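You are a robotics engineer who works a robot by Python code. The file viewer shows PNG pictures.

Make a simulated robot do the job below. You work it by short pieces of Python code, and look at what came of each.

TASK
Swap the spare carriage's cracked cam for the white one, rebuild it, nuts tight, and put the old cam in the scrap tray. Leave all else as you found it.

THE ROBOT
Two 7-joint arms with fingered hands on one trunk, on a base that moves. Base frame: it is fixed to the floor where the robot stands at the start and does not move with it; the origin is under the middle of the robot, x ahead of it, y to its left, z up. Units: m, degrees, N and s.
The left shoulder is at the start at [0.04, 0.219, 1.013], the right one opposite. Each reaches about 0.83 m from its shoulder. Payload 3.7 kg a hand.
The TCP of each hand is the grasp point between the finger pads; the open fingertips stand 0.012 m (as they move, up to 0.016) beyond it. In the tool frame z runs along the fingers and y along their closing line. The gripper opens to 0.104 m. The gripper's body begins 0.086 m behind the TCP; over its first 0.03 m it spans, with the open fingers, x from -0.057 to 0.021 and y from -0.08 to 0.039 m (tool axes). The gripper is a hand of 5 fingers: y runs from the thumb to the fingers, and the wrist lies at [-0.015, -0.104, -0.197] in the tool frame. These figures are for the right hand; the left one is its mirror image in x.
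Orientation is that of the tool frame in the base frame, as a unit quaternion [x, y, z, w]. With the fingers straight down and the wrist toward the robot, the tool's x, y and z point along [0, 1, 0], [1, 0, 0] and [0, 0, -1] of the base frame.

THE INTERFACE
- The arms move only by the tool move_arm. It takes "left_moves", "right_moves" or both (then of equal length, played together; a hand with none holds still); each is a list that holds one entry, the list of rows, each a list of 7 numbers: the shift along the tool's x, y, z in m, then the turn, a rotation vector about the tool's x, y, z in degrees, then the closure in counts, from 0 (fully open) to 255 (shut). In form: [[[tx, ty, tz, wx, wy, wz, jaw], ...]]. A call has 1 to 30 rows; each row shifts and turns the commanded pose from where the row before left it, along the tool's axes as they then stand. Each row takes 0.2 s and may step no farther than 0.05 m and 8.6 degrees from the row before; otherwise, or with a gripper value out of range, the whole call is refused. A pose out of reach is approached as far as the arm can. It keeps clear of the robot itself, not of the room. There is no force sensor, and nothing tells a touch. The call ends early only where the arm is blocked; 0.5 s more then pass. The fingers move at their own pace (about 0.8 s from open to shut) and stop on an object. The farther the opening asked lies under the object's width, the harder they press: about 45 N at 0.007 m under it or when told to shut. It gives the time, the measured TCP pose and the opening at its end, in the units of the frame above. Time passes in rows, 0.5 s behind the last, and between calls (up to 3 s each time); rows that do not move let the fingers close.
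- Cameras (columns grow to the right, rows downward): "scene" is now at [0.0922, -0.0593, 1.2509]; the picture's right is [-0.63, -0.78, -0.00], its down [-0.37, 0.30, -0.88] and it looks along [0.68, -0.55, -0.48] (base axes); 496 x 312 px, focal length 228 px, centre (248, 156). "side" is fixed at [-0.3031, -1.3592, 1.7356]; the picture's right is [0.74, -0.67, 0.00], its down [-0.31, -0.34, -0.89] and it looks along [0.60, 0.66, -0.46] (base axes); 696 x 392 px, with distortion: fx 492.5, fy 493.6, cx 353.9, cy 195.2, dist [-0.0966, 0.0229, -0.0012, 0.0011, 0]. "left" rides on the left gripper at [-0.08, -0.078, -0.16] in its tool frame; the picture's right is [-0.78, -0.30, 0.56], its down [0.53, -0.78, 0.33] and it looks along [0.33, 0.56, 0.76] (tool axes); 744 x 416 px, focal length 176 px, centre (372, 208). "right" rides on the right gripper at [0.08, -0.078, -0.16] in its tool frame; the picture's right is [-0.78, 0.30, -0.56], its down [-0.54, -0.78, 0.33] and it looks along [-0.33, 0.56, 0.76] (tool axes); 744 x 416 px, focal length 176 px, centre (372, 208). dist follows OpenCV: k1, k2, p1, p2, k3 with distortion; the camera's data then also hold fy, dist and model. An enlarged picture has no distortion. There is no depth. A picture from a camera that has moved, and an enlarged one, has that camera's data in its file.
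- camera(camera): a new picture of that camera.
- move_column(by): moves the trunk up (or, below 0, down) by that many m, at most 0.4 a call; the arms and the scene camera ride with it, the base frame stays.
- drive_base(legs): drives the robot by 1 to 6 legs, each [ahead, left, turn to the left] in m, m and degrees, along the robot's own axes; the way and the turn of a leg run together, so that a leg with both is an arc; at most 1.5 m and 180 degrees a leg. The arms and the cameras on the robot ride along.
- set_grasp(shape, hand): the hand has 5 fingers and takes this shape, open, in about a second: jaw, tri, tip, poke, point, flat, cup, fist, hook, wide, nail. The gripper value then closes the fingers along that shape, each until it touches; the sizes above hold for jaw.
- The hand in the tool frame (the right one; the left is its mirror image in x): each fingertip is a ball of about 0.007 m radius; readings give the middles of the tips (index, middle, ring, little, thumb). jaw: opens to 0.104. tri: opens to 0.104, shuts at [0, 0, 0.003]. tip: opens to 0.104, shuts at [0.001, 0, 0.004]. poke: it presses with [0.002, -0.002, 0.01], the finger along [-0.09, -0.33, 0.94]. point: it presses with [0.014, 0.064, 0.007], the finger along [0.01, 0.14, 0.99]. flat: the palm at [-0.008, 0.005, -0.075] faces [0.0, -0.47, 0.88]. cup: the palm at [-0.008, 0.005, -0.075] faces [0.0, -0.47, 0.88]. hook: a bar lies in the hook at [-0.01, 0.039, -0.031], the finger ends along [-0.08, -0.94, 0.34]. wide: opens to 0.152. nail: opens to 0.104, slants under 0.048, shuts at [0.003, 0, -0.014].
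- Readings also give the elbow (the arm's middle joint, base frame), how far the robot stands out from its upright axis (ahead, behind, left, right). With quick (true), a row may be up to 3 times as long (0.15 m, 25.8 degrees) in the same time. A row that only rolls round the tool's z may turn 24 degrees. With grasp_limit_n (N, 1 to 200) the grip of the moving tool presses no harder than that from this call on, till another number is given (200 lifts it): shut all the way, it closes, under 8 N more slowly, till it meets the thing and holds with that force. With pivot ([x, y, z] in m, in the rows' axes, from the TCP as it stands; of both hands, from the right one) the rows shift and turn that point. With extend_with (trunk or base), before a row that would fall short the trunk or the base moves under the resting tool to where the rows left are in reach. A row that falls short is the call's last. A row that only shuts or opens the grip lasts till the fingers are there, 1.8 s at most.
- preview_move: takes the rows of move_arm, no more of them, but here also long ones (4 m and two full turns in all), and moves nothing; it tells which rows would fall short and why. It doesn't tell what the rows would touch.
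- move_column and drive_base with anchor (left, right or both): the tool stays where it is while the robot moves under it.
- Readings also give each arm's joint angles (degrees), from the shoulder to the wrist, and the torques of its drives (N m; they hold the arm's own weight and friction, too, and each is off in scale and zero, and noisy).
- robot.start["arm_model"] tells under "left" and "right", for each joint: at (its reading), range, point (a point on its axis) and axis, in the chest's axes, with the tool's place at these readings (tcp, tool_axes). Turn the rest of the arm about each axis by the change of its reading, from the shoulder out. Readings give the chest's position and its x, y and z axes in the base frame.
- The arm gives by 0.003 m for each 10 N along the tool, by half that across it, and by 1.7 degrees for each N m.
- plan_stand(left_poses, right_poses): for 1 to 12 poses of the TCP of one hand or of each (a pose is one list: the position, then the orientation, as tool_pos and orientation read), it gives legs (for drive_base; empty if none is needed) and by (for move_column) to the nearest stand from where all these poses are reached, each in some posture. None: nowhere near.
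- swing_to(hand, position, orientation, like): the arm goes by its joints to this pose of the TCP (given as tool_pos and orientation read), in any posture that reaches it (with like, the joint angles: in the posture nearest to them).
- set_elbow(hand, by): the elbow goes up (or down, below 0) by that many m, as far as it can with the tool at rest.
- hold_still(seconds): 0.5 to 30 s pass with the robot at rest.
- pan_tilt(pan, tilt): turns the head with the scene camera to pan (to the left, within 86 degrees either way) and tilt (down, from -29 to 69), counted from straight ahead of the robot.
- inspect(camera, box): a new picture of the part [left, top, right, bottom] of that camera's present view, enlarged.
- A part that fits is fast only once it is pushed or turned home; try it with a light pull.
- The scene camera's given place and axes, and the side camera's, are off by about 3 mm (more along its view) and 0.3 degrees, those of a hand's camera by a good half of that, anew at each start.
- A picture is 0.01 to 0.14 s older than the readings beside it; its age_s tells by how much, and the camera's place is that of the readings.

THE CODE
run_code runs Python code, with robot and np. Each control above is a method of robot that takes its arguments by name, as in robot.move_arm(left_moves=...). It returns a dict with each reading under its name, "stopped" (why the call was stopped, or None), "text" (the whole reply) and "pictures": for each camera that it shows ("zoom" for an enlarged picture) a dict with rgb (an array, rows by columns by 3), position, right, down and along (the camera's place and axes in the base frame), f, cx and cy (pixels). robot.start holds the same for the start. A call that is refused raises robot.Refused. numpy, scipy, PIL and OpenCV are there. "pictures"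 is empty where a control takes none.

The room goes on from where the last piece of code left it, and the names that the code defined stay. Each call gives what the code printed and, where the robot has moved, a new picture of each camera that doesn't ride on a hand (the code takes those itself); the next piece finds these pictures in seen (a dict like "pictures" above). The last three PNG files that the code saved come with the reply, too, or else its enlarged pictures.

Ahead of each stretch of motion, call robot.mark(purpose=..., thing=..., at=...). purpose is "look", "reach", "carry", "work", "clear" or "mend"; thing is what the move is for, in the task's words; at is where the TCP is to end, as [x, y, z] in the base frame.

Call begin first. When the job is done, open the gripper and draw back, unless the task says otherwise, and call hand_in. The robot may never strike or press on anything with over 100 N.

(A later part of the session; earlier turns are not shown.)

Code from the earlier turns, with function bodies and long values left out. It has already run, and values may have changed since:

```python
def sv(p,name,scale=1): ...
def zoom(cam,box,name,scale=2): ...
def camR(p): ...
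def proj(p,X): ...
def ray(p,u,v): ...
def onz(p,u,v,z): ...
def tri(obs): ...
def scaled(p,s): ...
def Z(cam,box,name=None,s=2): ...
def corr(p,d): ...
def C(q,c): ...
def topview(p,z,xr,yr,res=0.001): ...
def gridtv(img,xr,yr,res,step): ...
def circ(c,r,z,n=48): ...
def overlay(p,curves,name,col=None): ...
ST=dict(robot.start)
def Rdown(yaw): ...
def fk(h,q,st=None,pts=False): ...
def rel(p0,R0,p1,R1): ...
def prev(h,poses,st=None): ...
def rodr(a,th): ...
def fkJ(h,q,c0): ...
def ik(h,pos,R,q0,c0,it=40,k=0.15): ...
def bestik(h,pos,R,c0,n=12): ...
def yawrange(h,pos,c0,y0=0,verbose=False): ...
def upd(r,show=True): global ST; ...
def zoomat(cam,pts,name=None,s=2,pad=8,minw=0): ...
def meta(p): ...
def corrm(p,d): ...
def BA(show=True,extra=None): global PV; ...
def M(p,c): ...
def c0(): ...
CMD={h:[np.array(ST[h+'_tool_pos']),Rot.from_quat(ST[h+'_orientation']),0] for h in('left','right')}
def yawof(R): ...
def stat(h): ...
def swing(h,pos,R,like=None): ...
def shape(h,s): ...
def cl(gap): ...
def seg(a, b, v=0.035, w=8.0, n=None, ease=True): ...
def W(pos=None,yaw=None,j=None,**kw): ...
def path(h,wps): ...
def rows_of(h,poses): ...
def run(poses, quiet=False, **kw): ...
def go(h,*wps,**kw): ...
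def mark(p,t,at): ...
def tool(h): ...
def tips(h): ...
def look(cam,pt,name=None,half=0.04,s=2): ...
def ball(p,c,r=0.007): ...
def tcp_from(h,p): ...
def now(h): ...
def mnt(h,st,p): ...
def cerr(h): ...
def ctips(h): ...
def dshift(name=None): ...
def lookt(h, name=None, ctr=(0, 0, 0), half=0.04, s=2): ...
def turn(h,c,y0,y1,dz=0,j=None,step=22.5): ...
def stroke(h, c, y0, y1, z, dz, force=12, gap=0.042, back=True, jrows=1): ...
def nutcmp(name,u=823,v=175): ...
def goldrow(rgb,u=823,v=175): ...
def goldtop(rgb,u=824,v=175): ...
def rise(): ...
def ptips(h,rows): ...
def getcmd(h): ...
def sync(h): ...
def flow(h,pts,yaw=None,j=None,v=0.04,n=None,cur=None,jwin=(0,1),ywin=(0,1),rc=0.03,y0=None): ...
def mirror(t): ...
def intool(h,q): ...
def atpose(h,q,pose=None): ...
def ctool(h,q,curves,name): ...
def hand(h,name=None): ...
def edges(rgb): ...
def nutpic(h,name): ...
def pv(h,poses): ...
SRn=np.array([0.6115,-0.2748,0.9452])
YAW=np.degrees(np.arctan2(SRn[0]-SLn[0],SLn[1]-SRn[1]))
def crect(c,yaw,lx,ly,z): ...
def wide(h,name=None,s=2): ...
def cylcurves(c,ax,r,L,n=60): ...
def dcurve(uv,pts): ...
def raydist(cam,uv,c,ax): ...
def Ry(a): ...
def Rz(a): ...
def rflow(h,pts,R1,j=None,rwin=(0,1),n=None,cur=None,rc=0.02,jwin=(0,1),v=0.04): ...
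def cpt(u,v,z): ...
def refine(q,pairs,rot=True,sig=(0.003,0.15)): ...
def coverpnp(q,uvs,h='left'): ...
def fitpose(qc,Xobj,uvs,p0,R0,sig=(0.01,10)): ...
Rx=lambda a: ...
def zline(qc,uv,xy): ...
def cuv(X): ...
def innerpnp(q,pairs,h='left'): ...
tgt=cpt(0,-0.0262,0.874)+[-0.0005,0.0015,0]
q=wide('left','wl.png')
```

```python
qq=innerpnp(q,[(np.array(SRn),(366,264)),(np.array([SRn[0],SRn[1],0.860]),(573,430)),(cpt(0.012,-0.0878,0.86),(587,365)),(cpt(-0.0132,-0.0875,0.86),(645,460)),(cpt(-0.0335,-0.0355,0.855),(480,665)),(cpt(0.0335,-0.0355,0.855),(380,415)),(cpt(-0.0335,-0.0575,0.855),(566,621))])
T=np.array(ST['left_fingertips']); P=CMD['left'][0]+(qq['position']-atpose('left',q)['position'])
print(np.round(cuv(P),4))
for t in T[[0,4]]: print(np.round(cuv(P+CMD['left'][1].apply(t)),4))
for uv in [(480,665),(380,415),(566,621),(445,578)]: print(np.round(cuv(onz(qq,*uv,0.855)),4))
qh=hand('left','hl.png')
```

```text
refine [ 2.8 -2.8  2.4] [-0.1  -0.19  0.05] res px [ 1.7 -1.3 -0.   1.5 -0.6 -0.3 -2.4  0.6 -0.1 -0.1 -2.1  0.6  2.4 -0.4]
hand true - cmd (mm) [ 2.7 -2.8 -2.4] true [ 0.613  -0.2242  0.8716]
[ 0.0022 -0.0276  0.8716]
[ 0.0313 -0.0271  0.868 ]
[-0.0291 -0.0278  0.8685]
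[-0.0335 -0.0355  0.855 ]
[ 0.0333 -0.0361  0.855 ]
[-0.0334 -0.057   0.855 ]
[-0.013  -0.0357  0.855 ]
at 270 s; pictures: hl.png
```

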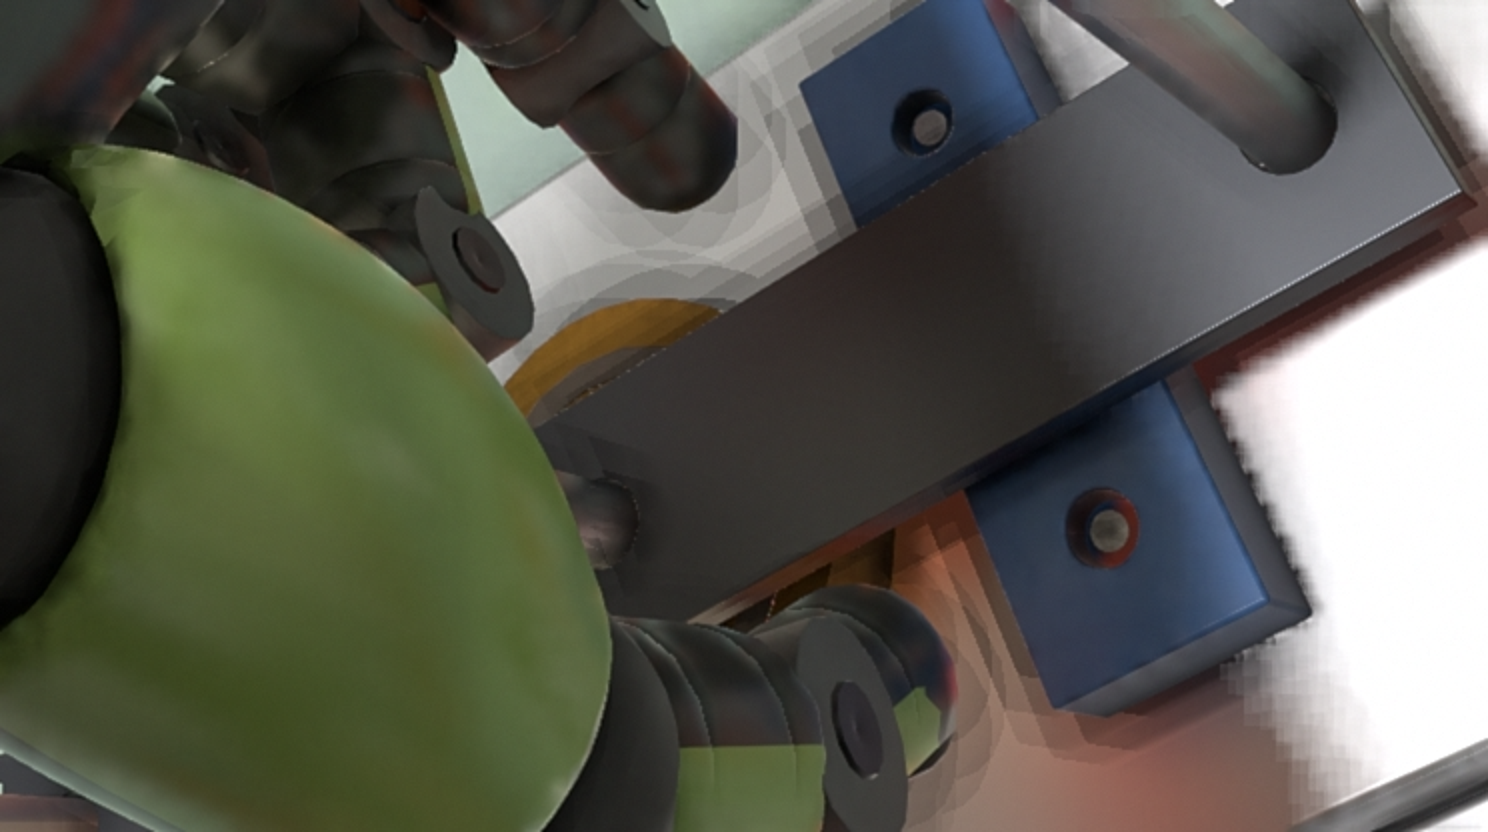

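```python
go('left',W(d=[-0.0015,0.0017,-0.005],j=cl(0.040),n=1),W(d=[0,0,-0.008],n=1),grasp_limit_n=16)
q=wide('left','wl.png'); qh=hand('left','hl.png')
```

```text
left t 271.2 pos [ 0.6082 -0.2203  0.8622] yaw 0.8 err mm [-0.6 -0.6  1.2] rot [ 0.08 -0.08  0.  ] gap 0.0411 q [78, -1, -99, 90, 41, -85, 98]
   tips [[-1.1, 26.4, 2.9], [8.7, -4.0, -47.2], [25.0, -6.9, -55.8], [35.7, -8.1, -60.4], [-0.5, -27.1, 2.7]] tq [13.71, -2.95, 5.97, 0.3, -0.26, -0.15, 0.04]
at 271 s; pictures: scene, side, wl.png, hl.png
```

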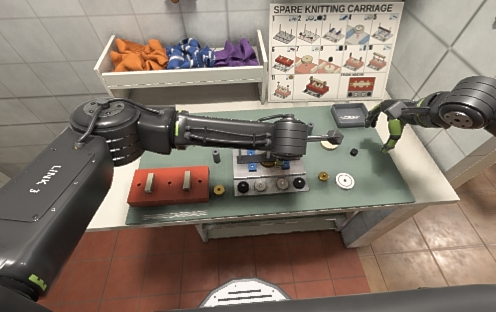

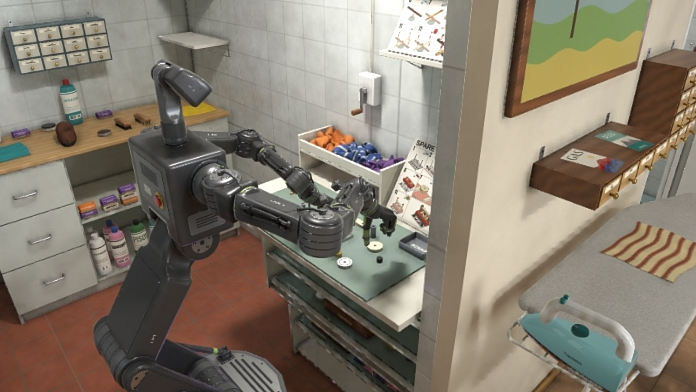

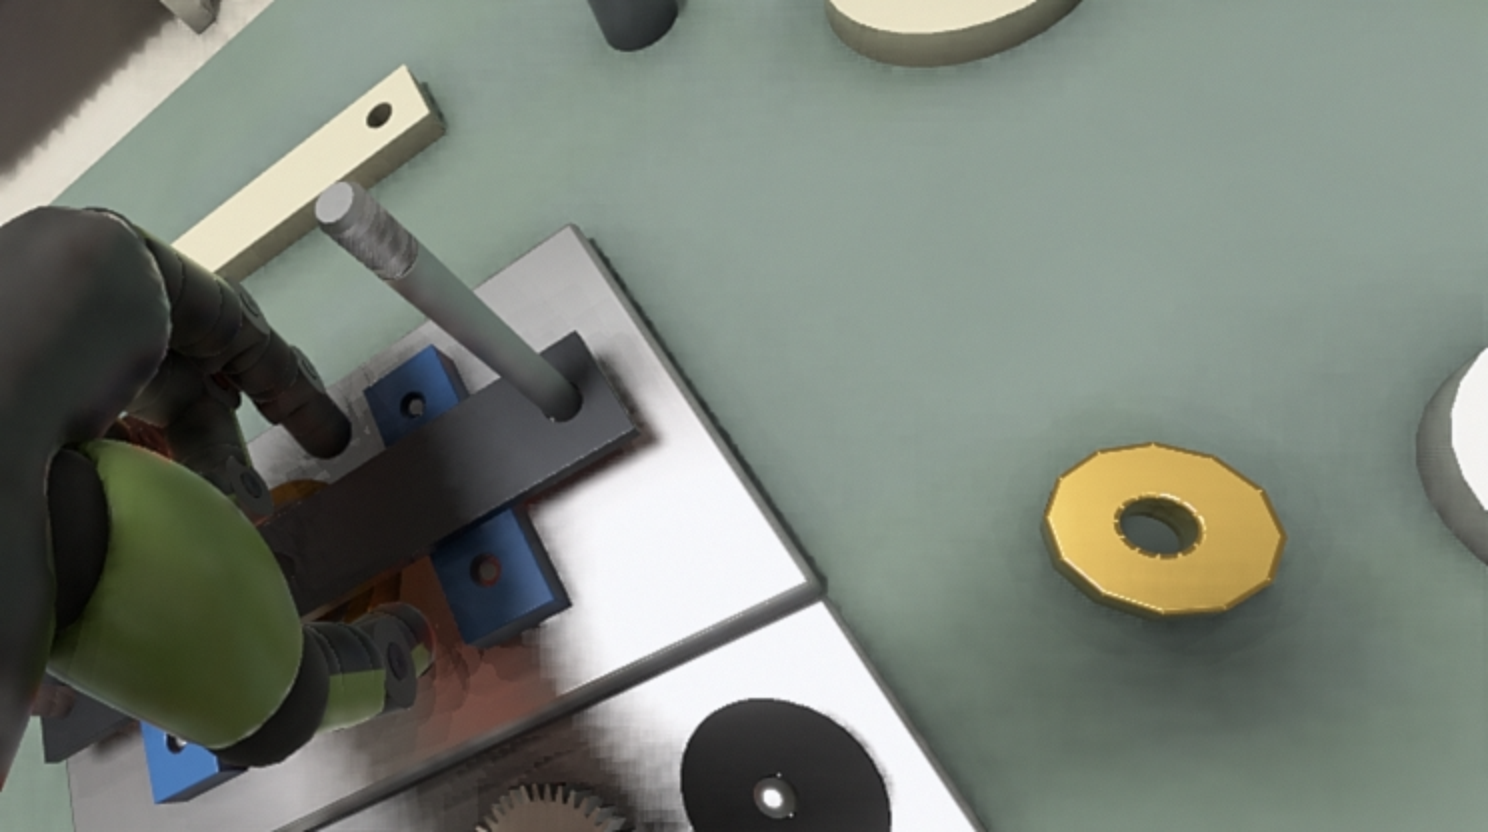

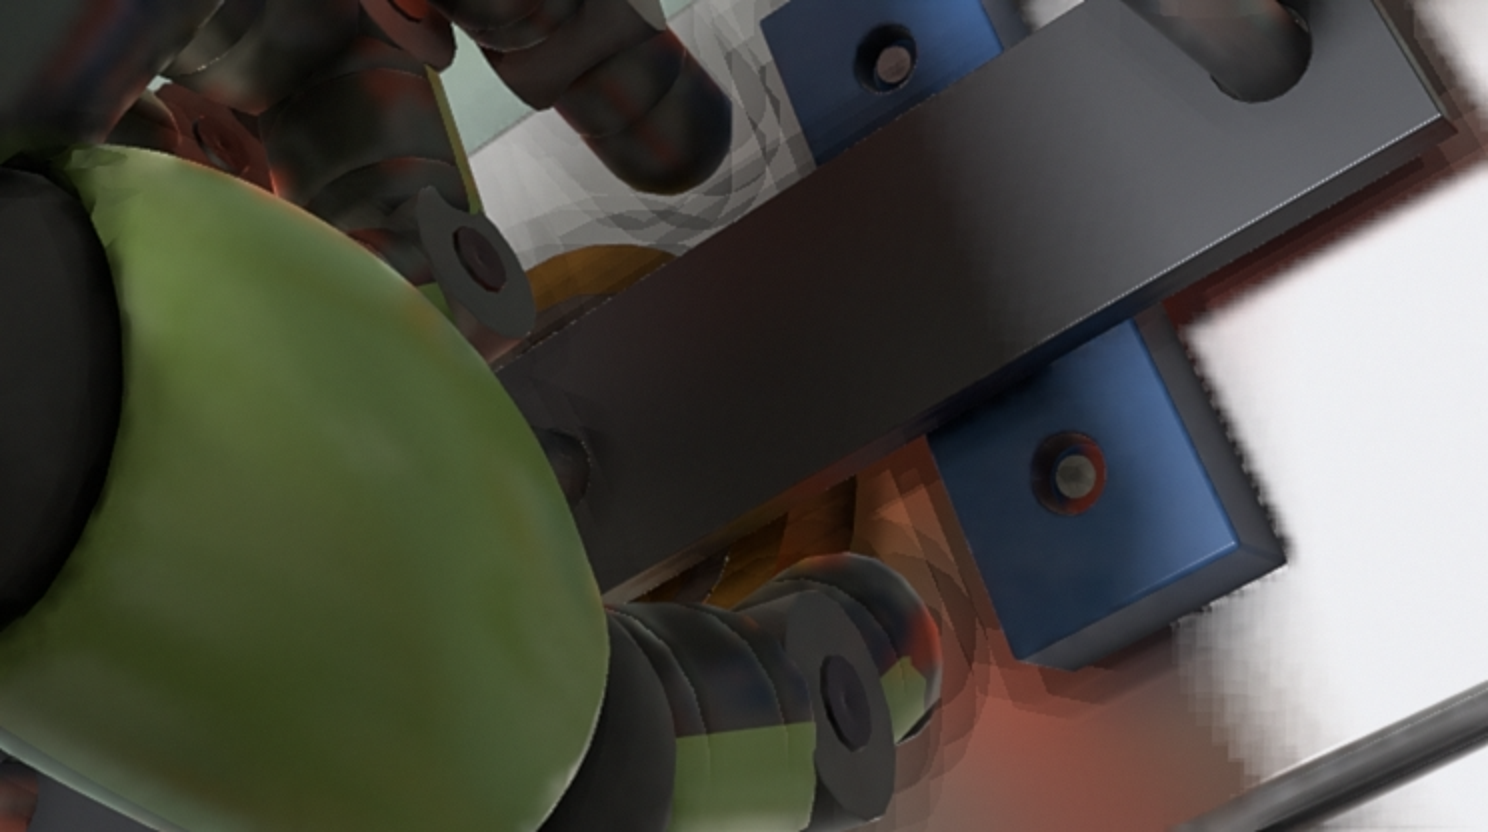

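```python
qq=innerpnp(q,[(np.array(SRn),(336,204)),(np.array([SRn[0],SRn[1],0.860]),(560,400)),(cpt(0.012,-0.0878,0.86),(575,333)),(cpt(-0.0132,-0.0875,0.86),(634,427)),(cpt(-0.0335,-0.0355,0.855),(464,642)),(cpt(0.0335,-0.0355,0.855),(364,388)),(cpt(-0.0335,-0.0575,0.855),(553,596))])
T=np.array(ST['left_fingertips']); P=CMD['left'][0]+(qq['position']-atpose('left',q)['position'])
print(np.round(cuv(P),4))
for t in T[[0,4]]: print(np.round(cuv(P+CMD['left'][1].apply(t)),4))
```

```text
refine [ 0.7 -2.1 -0.9] [-0.07 -0.15 -0.01] res px [ 1.  -0.7  0.6  0.3 -0.3 -1.2 -1.9  1.6 -0.1  0.1 -2.2  1.3  2.1 -0.9]
hand true - cmd (mm) [ 0.9 -2.   1. ] true [ 0.6097 -0.2217  0.862 ]
[-0.0011 -0.025   0.862 ]
[ 0.0253 -0.0261  0.8591]
[-0.0282 -0.0255  0.8593]
at 271 s; pictures: none, as the robot has not moved
```

```python
go('left',W(d=[0.0008,-0.0004,-0.005],n=1),W(n=1),W(j=255,n=1),W(n=2),grasp_limit_n=16)
q=wide('left','wl.png'); qh=hand('left','hl.png')
```

```text
left t 273.5 pos [ 0.6105 -0.2194  0.8597] yaw 1.0 err mm [0.9 0.7 3.7] rot [ 0.16 -0.32  0.17] gap 0.0234 q [78, -1, -99, 90, 40, -85, 98]
   tips [[-1.8, 16.6, 3.6], [8.5, -4.4, -53.1], [25.4, -6.6, -62.3], [35.5, -6.6, -67.2], [0.2, -18.1, 2.9]] tq [11.98, -2.2, 4.77, 0.45, -0.32, 0.31, 0.02]
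at 274 s; pictures: scene, side, wl.png, hl.png
```

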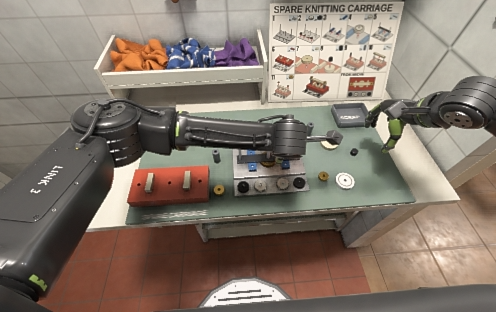

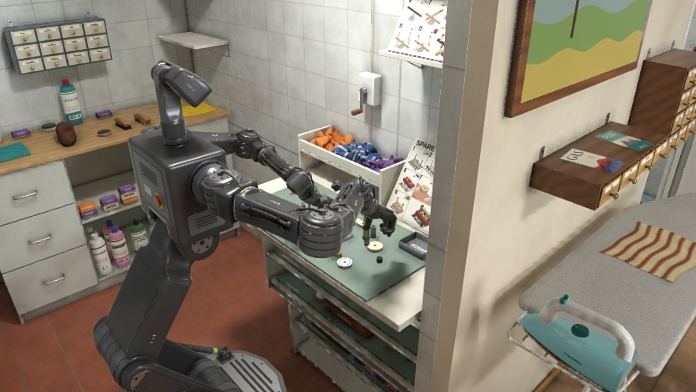

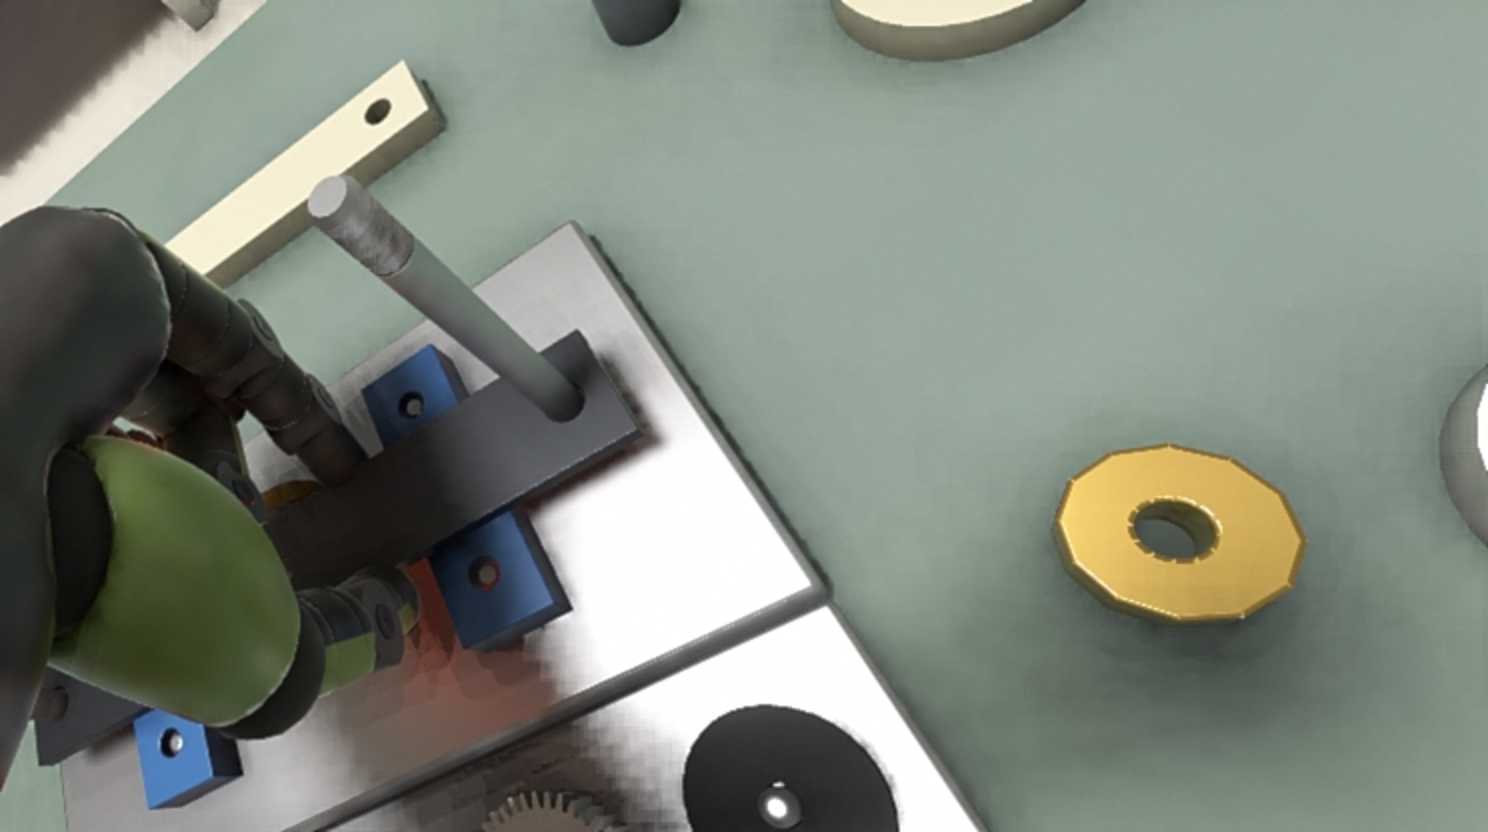

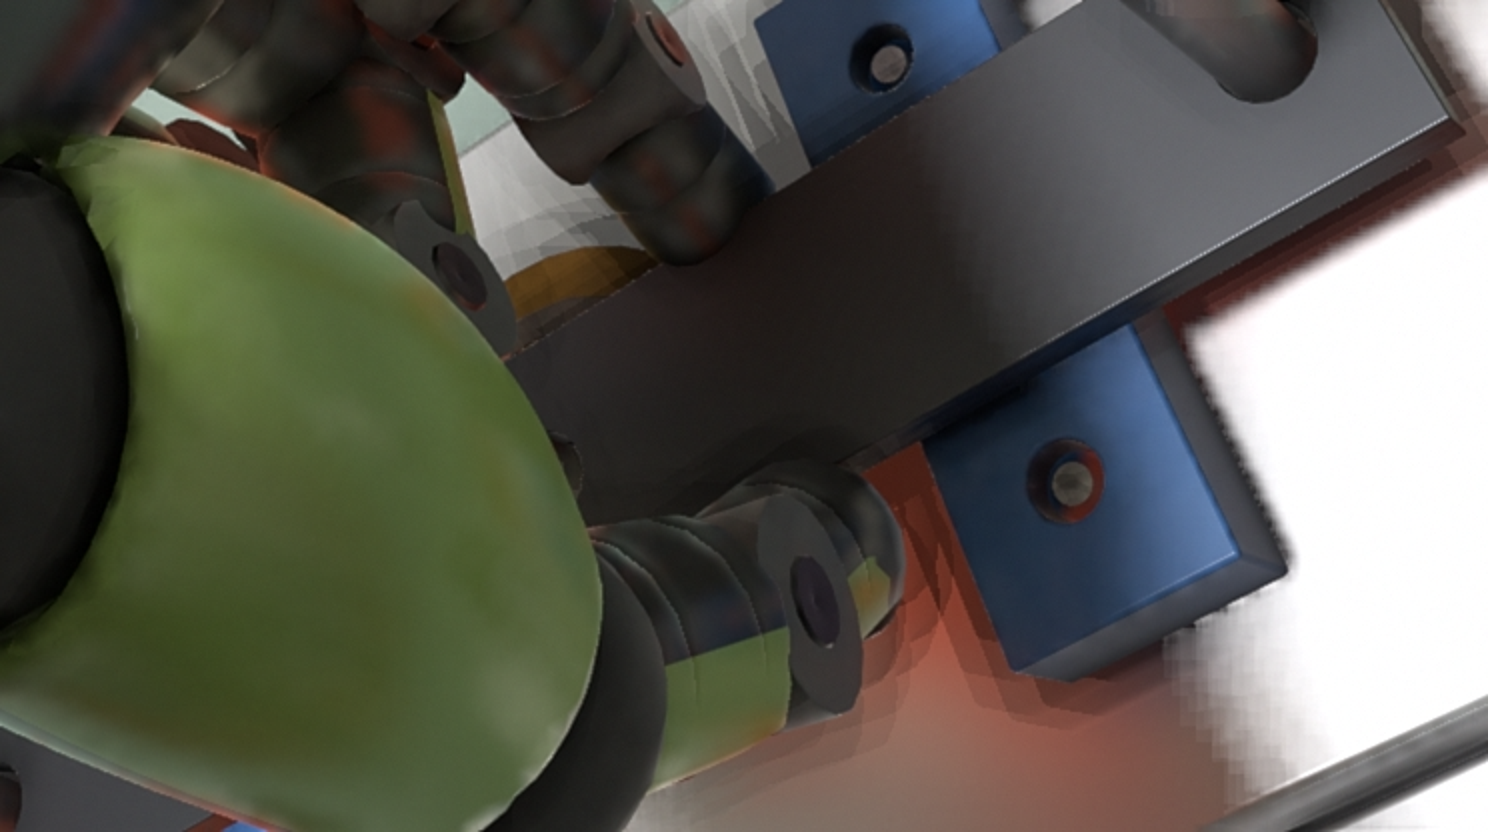

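```python
qq=innerpnp(q,[(np.array(SRn),(329,198)),(np.array([SRn[0],SRn[1],0.860]),(563,401)),(cpt(0.012,-0.0878,0.86),(579,330)),(cpt(-0.0132,-0.0875,0.86),(637,427)),(cpt(-0.0335,-0.0355,0.855),(463,647)),(cpt(0.0335,-0.0355,0.855),(361,389)),(cpt(-0.0335,-0.0575,0.855),(553,600)),(cpt(-0.0335,0.0575,0.855),(149,808))])
T=np.array(ST['left_fingertips']); P=CMD['left'][0]+(qq['position']-atpose('left',q)['position'])
print(np.round(cuv(P),4))
for t in T: print(np.round(cuv(P+CMD['left'][1].apply(t)),4))
s1=look('scene',[0.61,-0.21,0.865],'sc.png',half=0.06)
```

```text
refine [-1.  -2.9 -2. ] [-0.12 -0.35  0.05] res px [ 1.9 -0.1 -0.8 -1.  -2.4  0.2 -1.8  1.9  0.8 -0.7 -0.5 -0.1  3.7 -1.4
 -2.7  1.2]
hand true - cmd (mm) [ 1.5 -1.5  3. ] true [ 0.611  -0.2215  0.859 ]
[ 3.00e-04 -2.49e-02  8.59e-01]
[ 0.0169 -0.0267  0.8554]
[-0.0041 -0.0164  0.9121]
[-6.300e-03  5.000e-04  9.213e-01]
[-0.0063  0.0106  0.9262]
[-0.0178 -0.0247  0.8561]
at 274 s; pictures: sc.png
```

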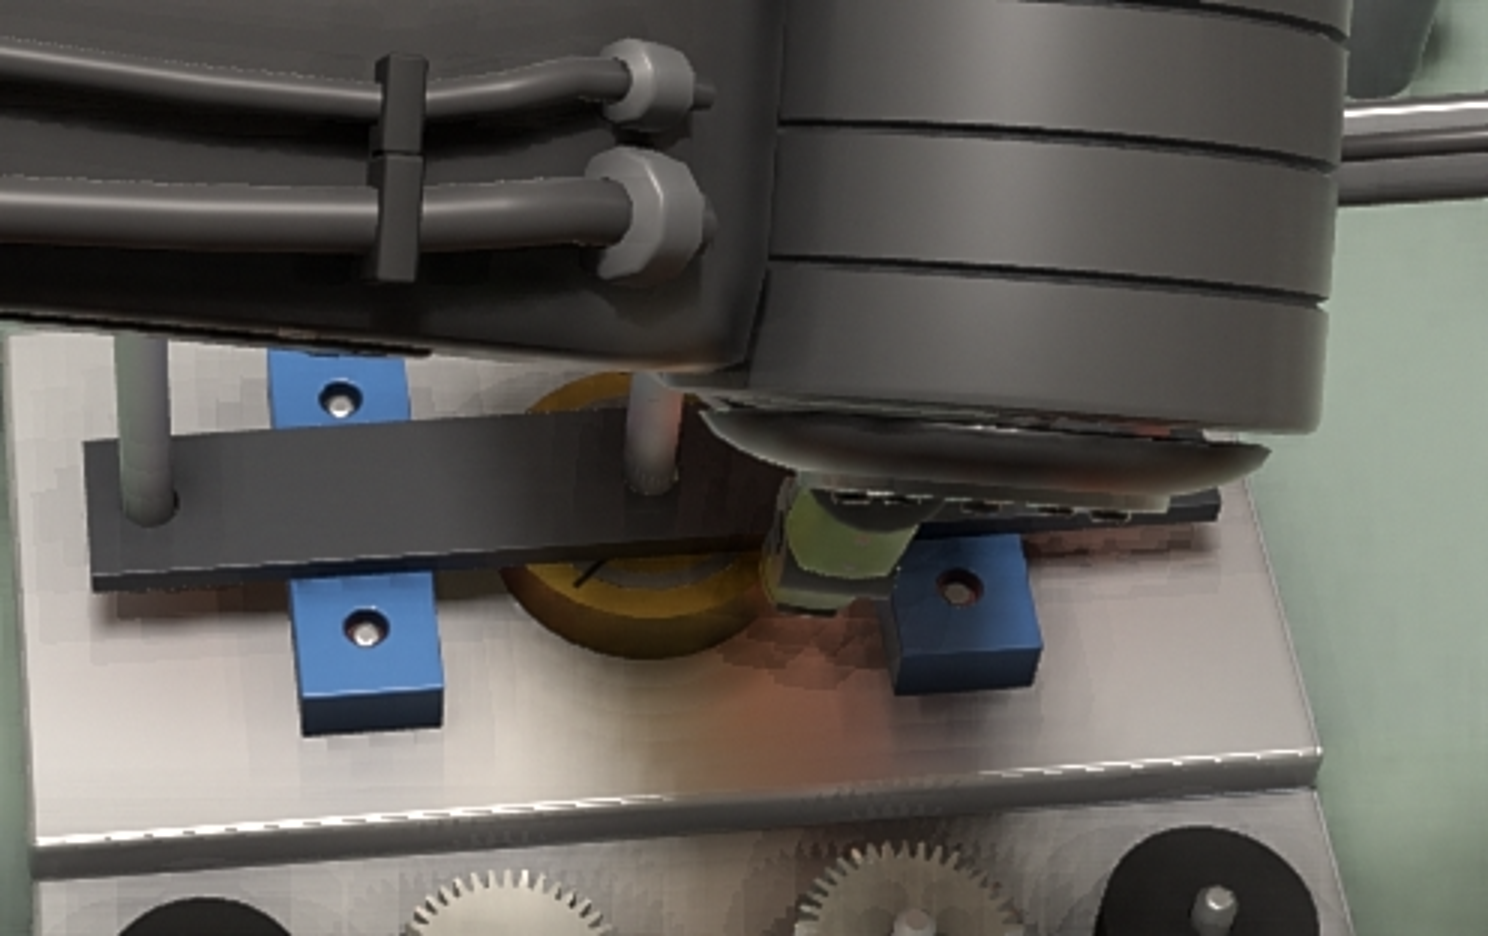

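```python
mark('carry','black strip',[0.6096,-0.220,0.885])
go('left',W(d=[0,0,0.028],n=3))
q=wide('left','wl.png'); qh=hand('left','hl.png')
s1=look('scene',[0.61,-0.197,0.88],'sc.png',half=0.06)
```

```text
left t 274.6 pos [ 0.611  -0.2202  0.884 ] yaw 0.6 err mm [ 1.4 -0.1 -0. ] rot [ 0.    0.   -0.16] gap 0.0117 q [80, -1, -96, 91, 42, -87, 96]
   tips [[-2.6, 5.7, 1.4], [9.6, -3.1, -56.2], [25.4, -5.2, -63.2], [36.9, -5.8, -68.6], [-0.5, -5.7, 0.0]] tq [15.25, -3.25, 5.74, -0.05, -0.82, 0.1, -0.03]
at 275 s; pictures: scene, side, wl.png, hl.png, sc.png
```

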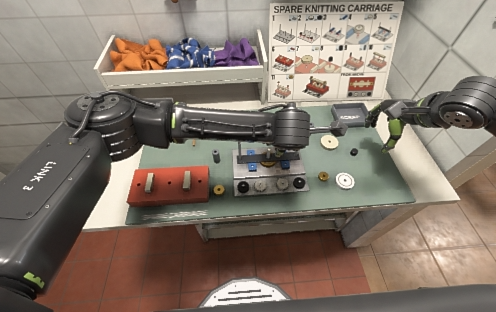

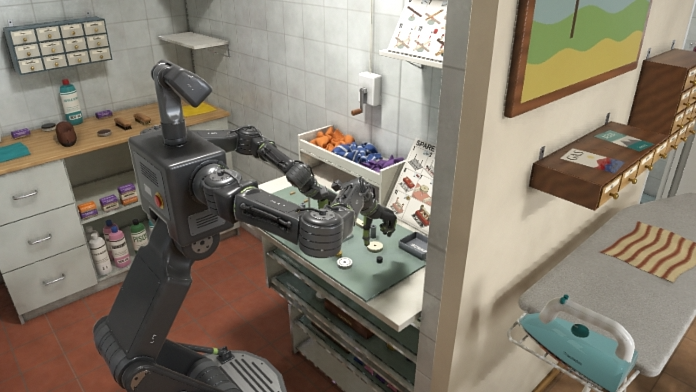

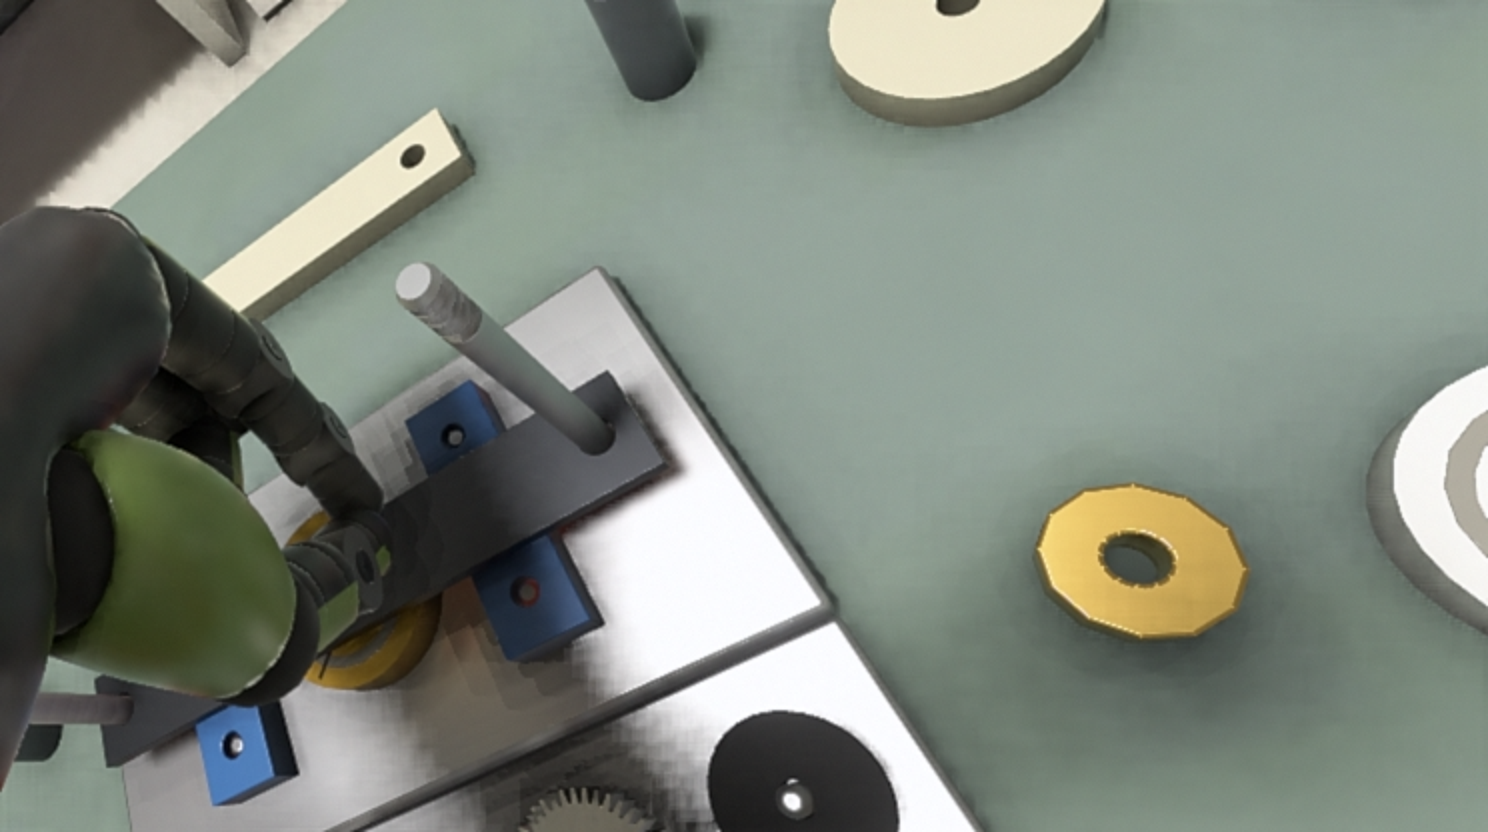

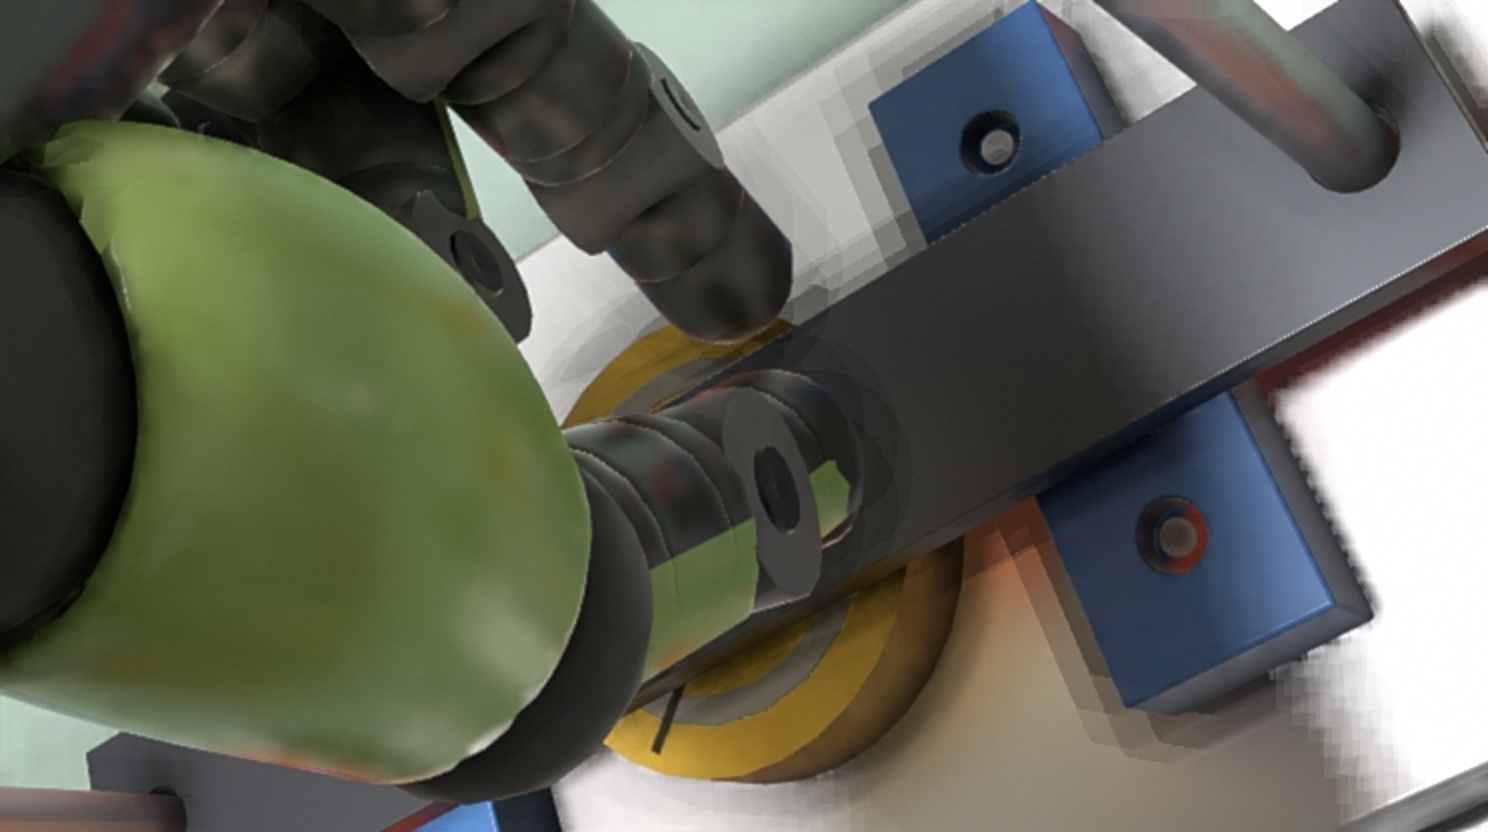

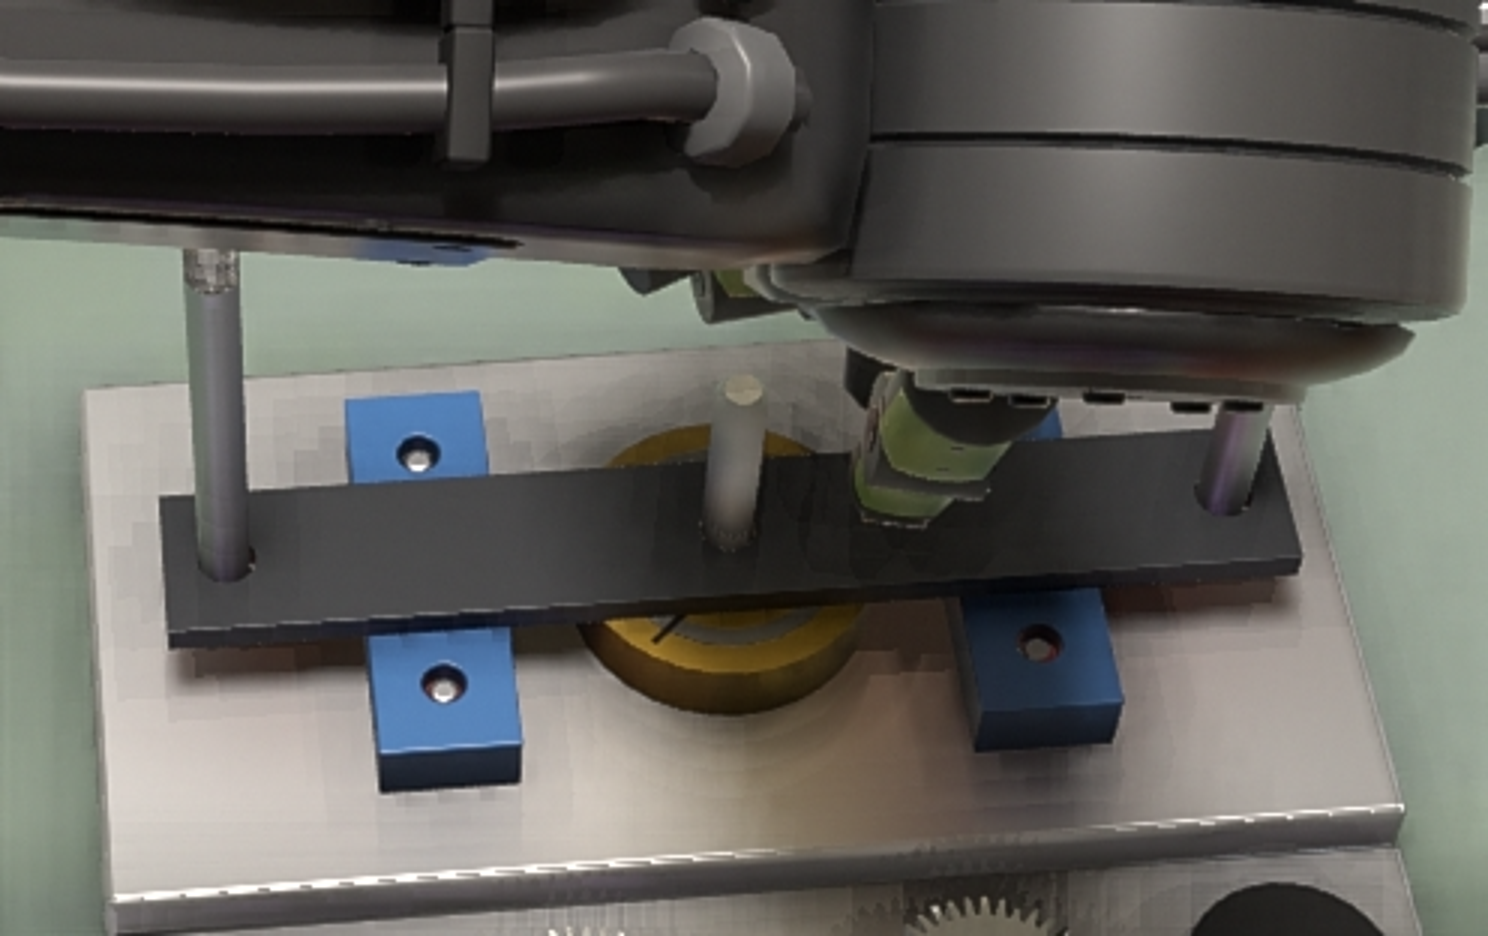

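```python
t1=look('scene',[0.775,-0.49,0.845],'sc.png',half=0.08)
t2=look('side',[0.775,-0.49,0.845],'sd.png',half=0.09)
qr=wide('right','wr.png')
```

```text
at 275 s; pictures: sc.png, sd.png, wr.png
```

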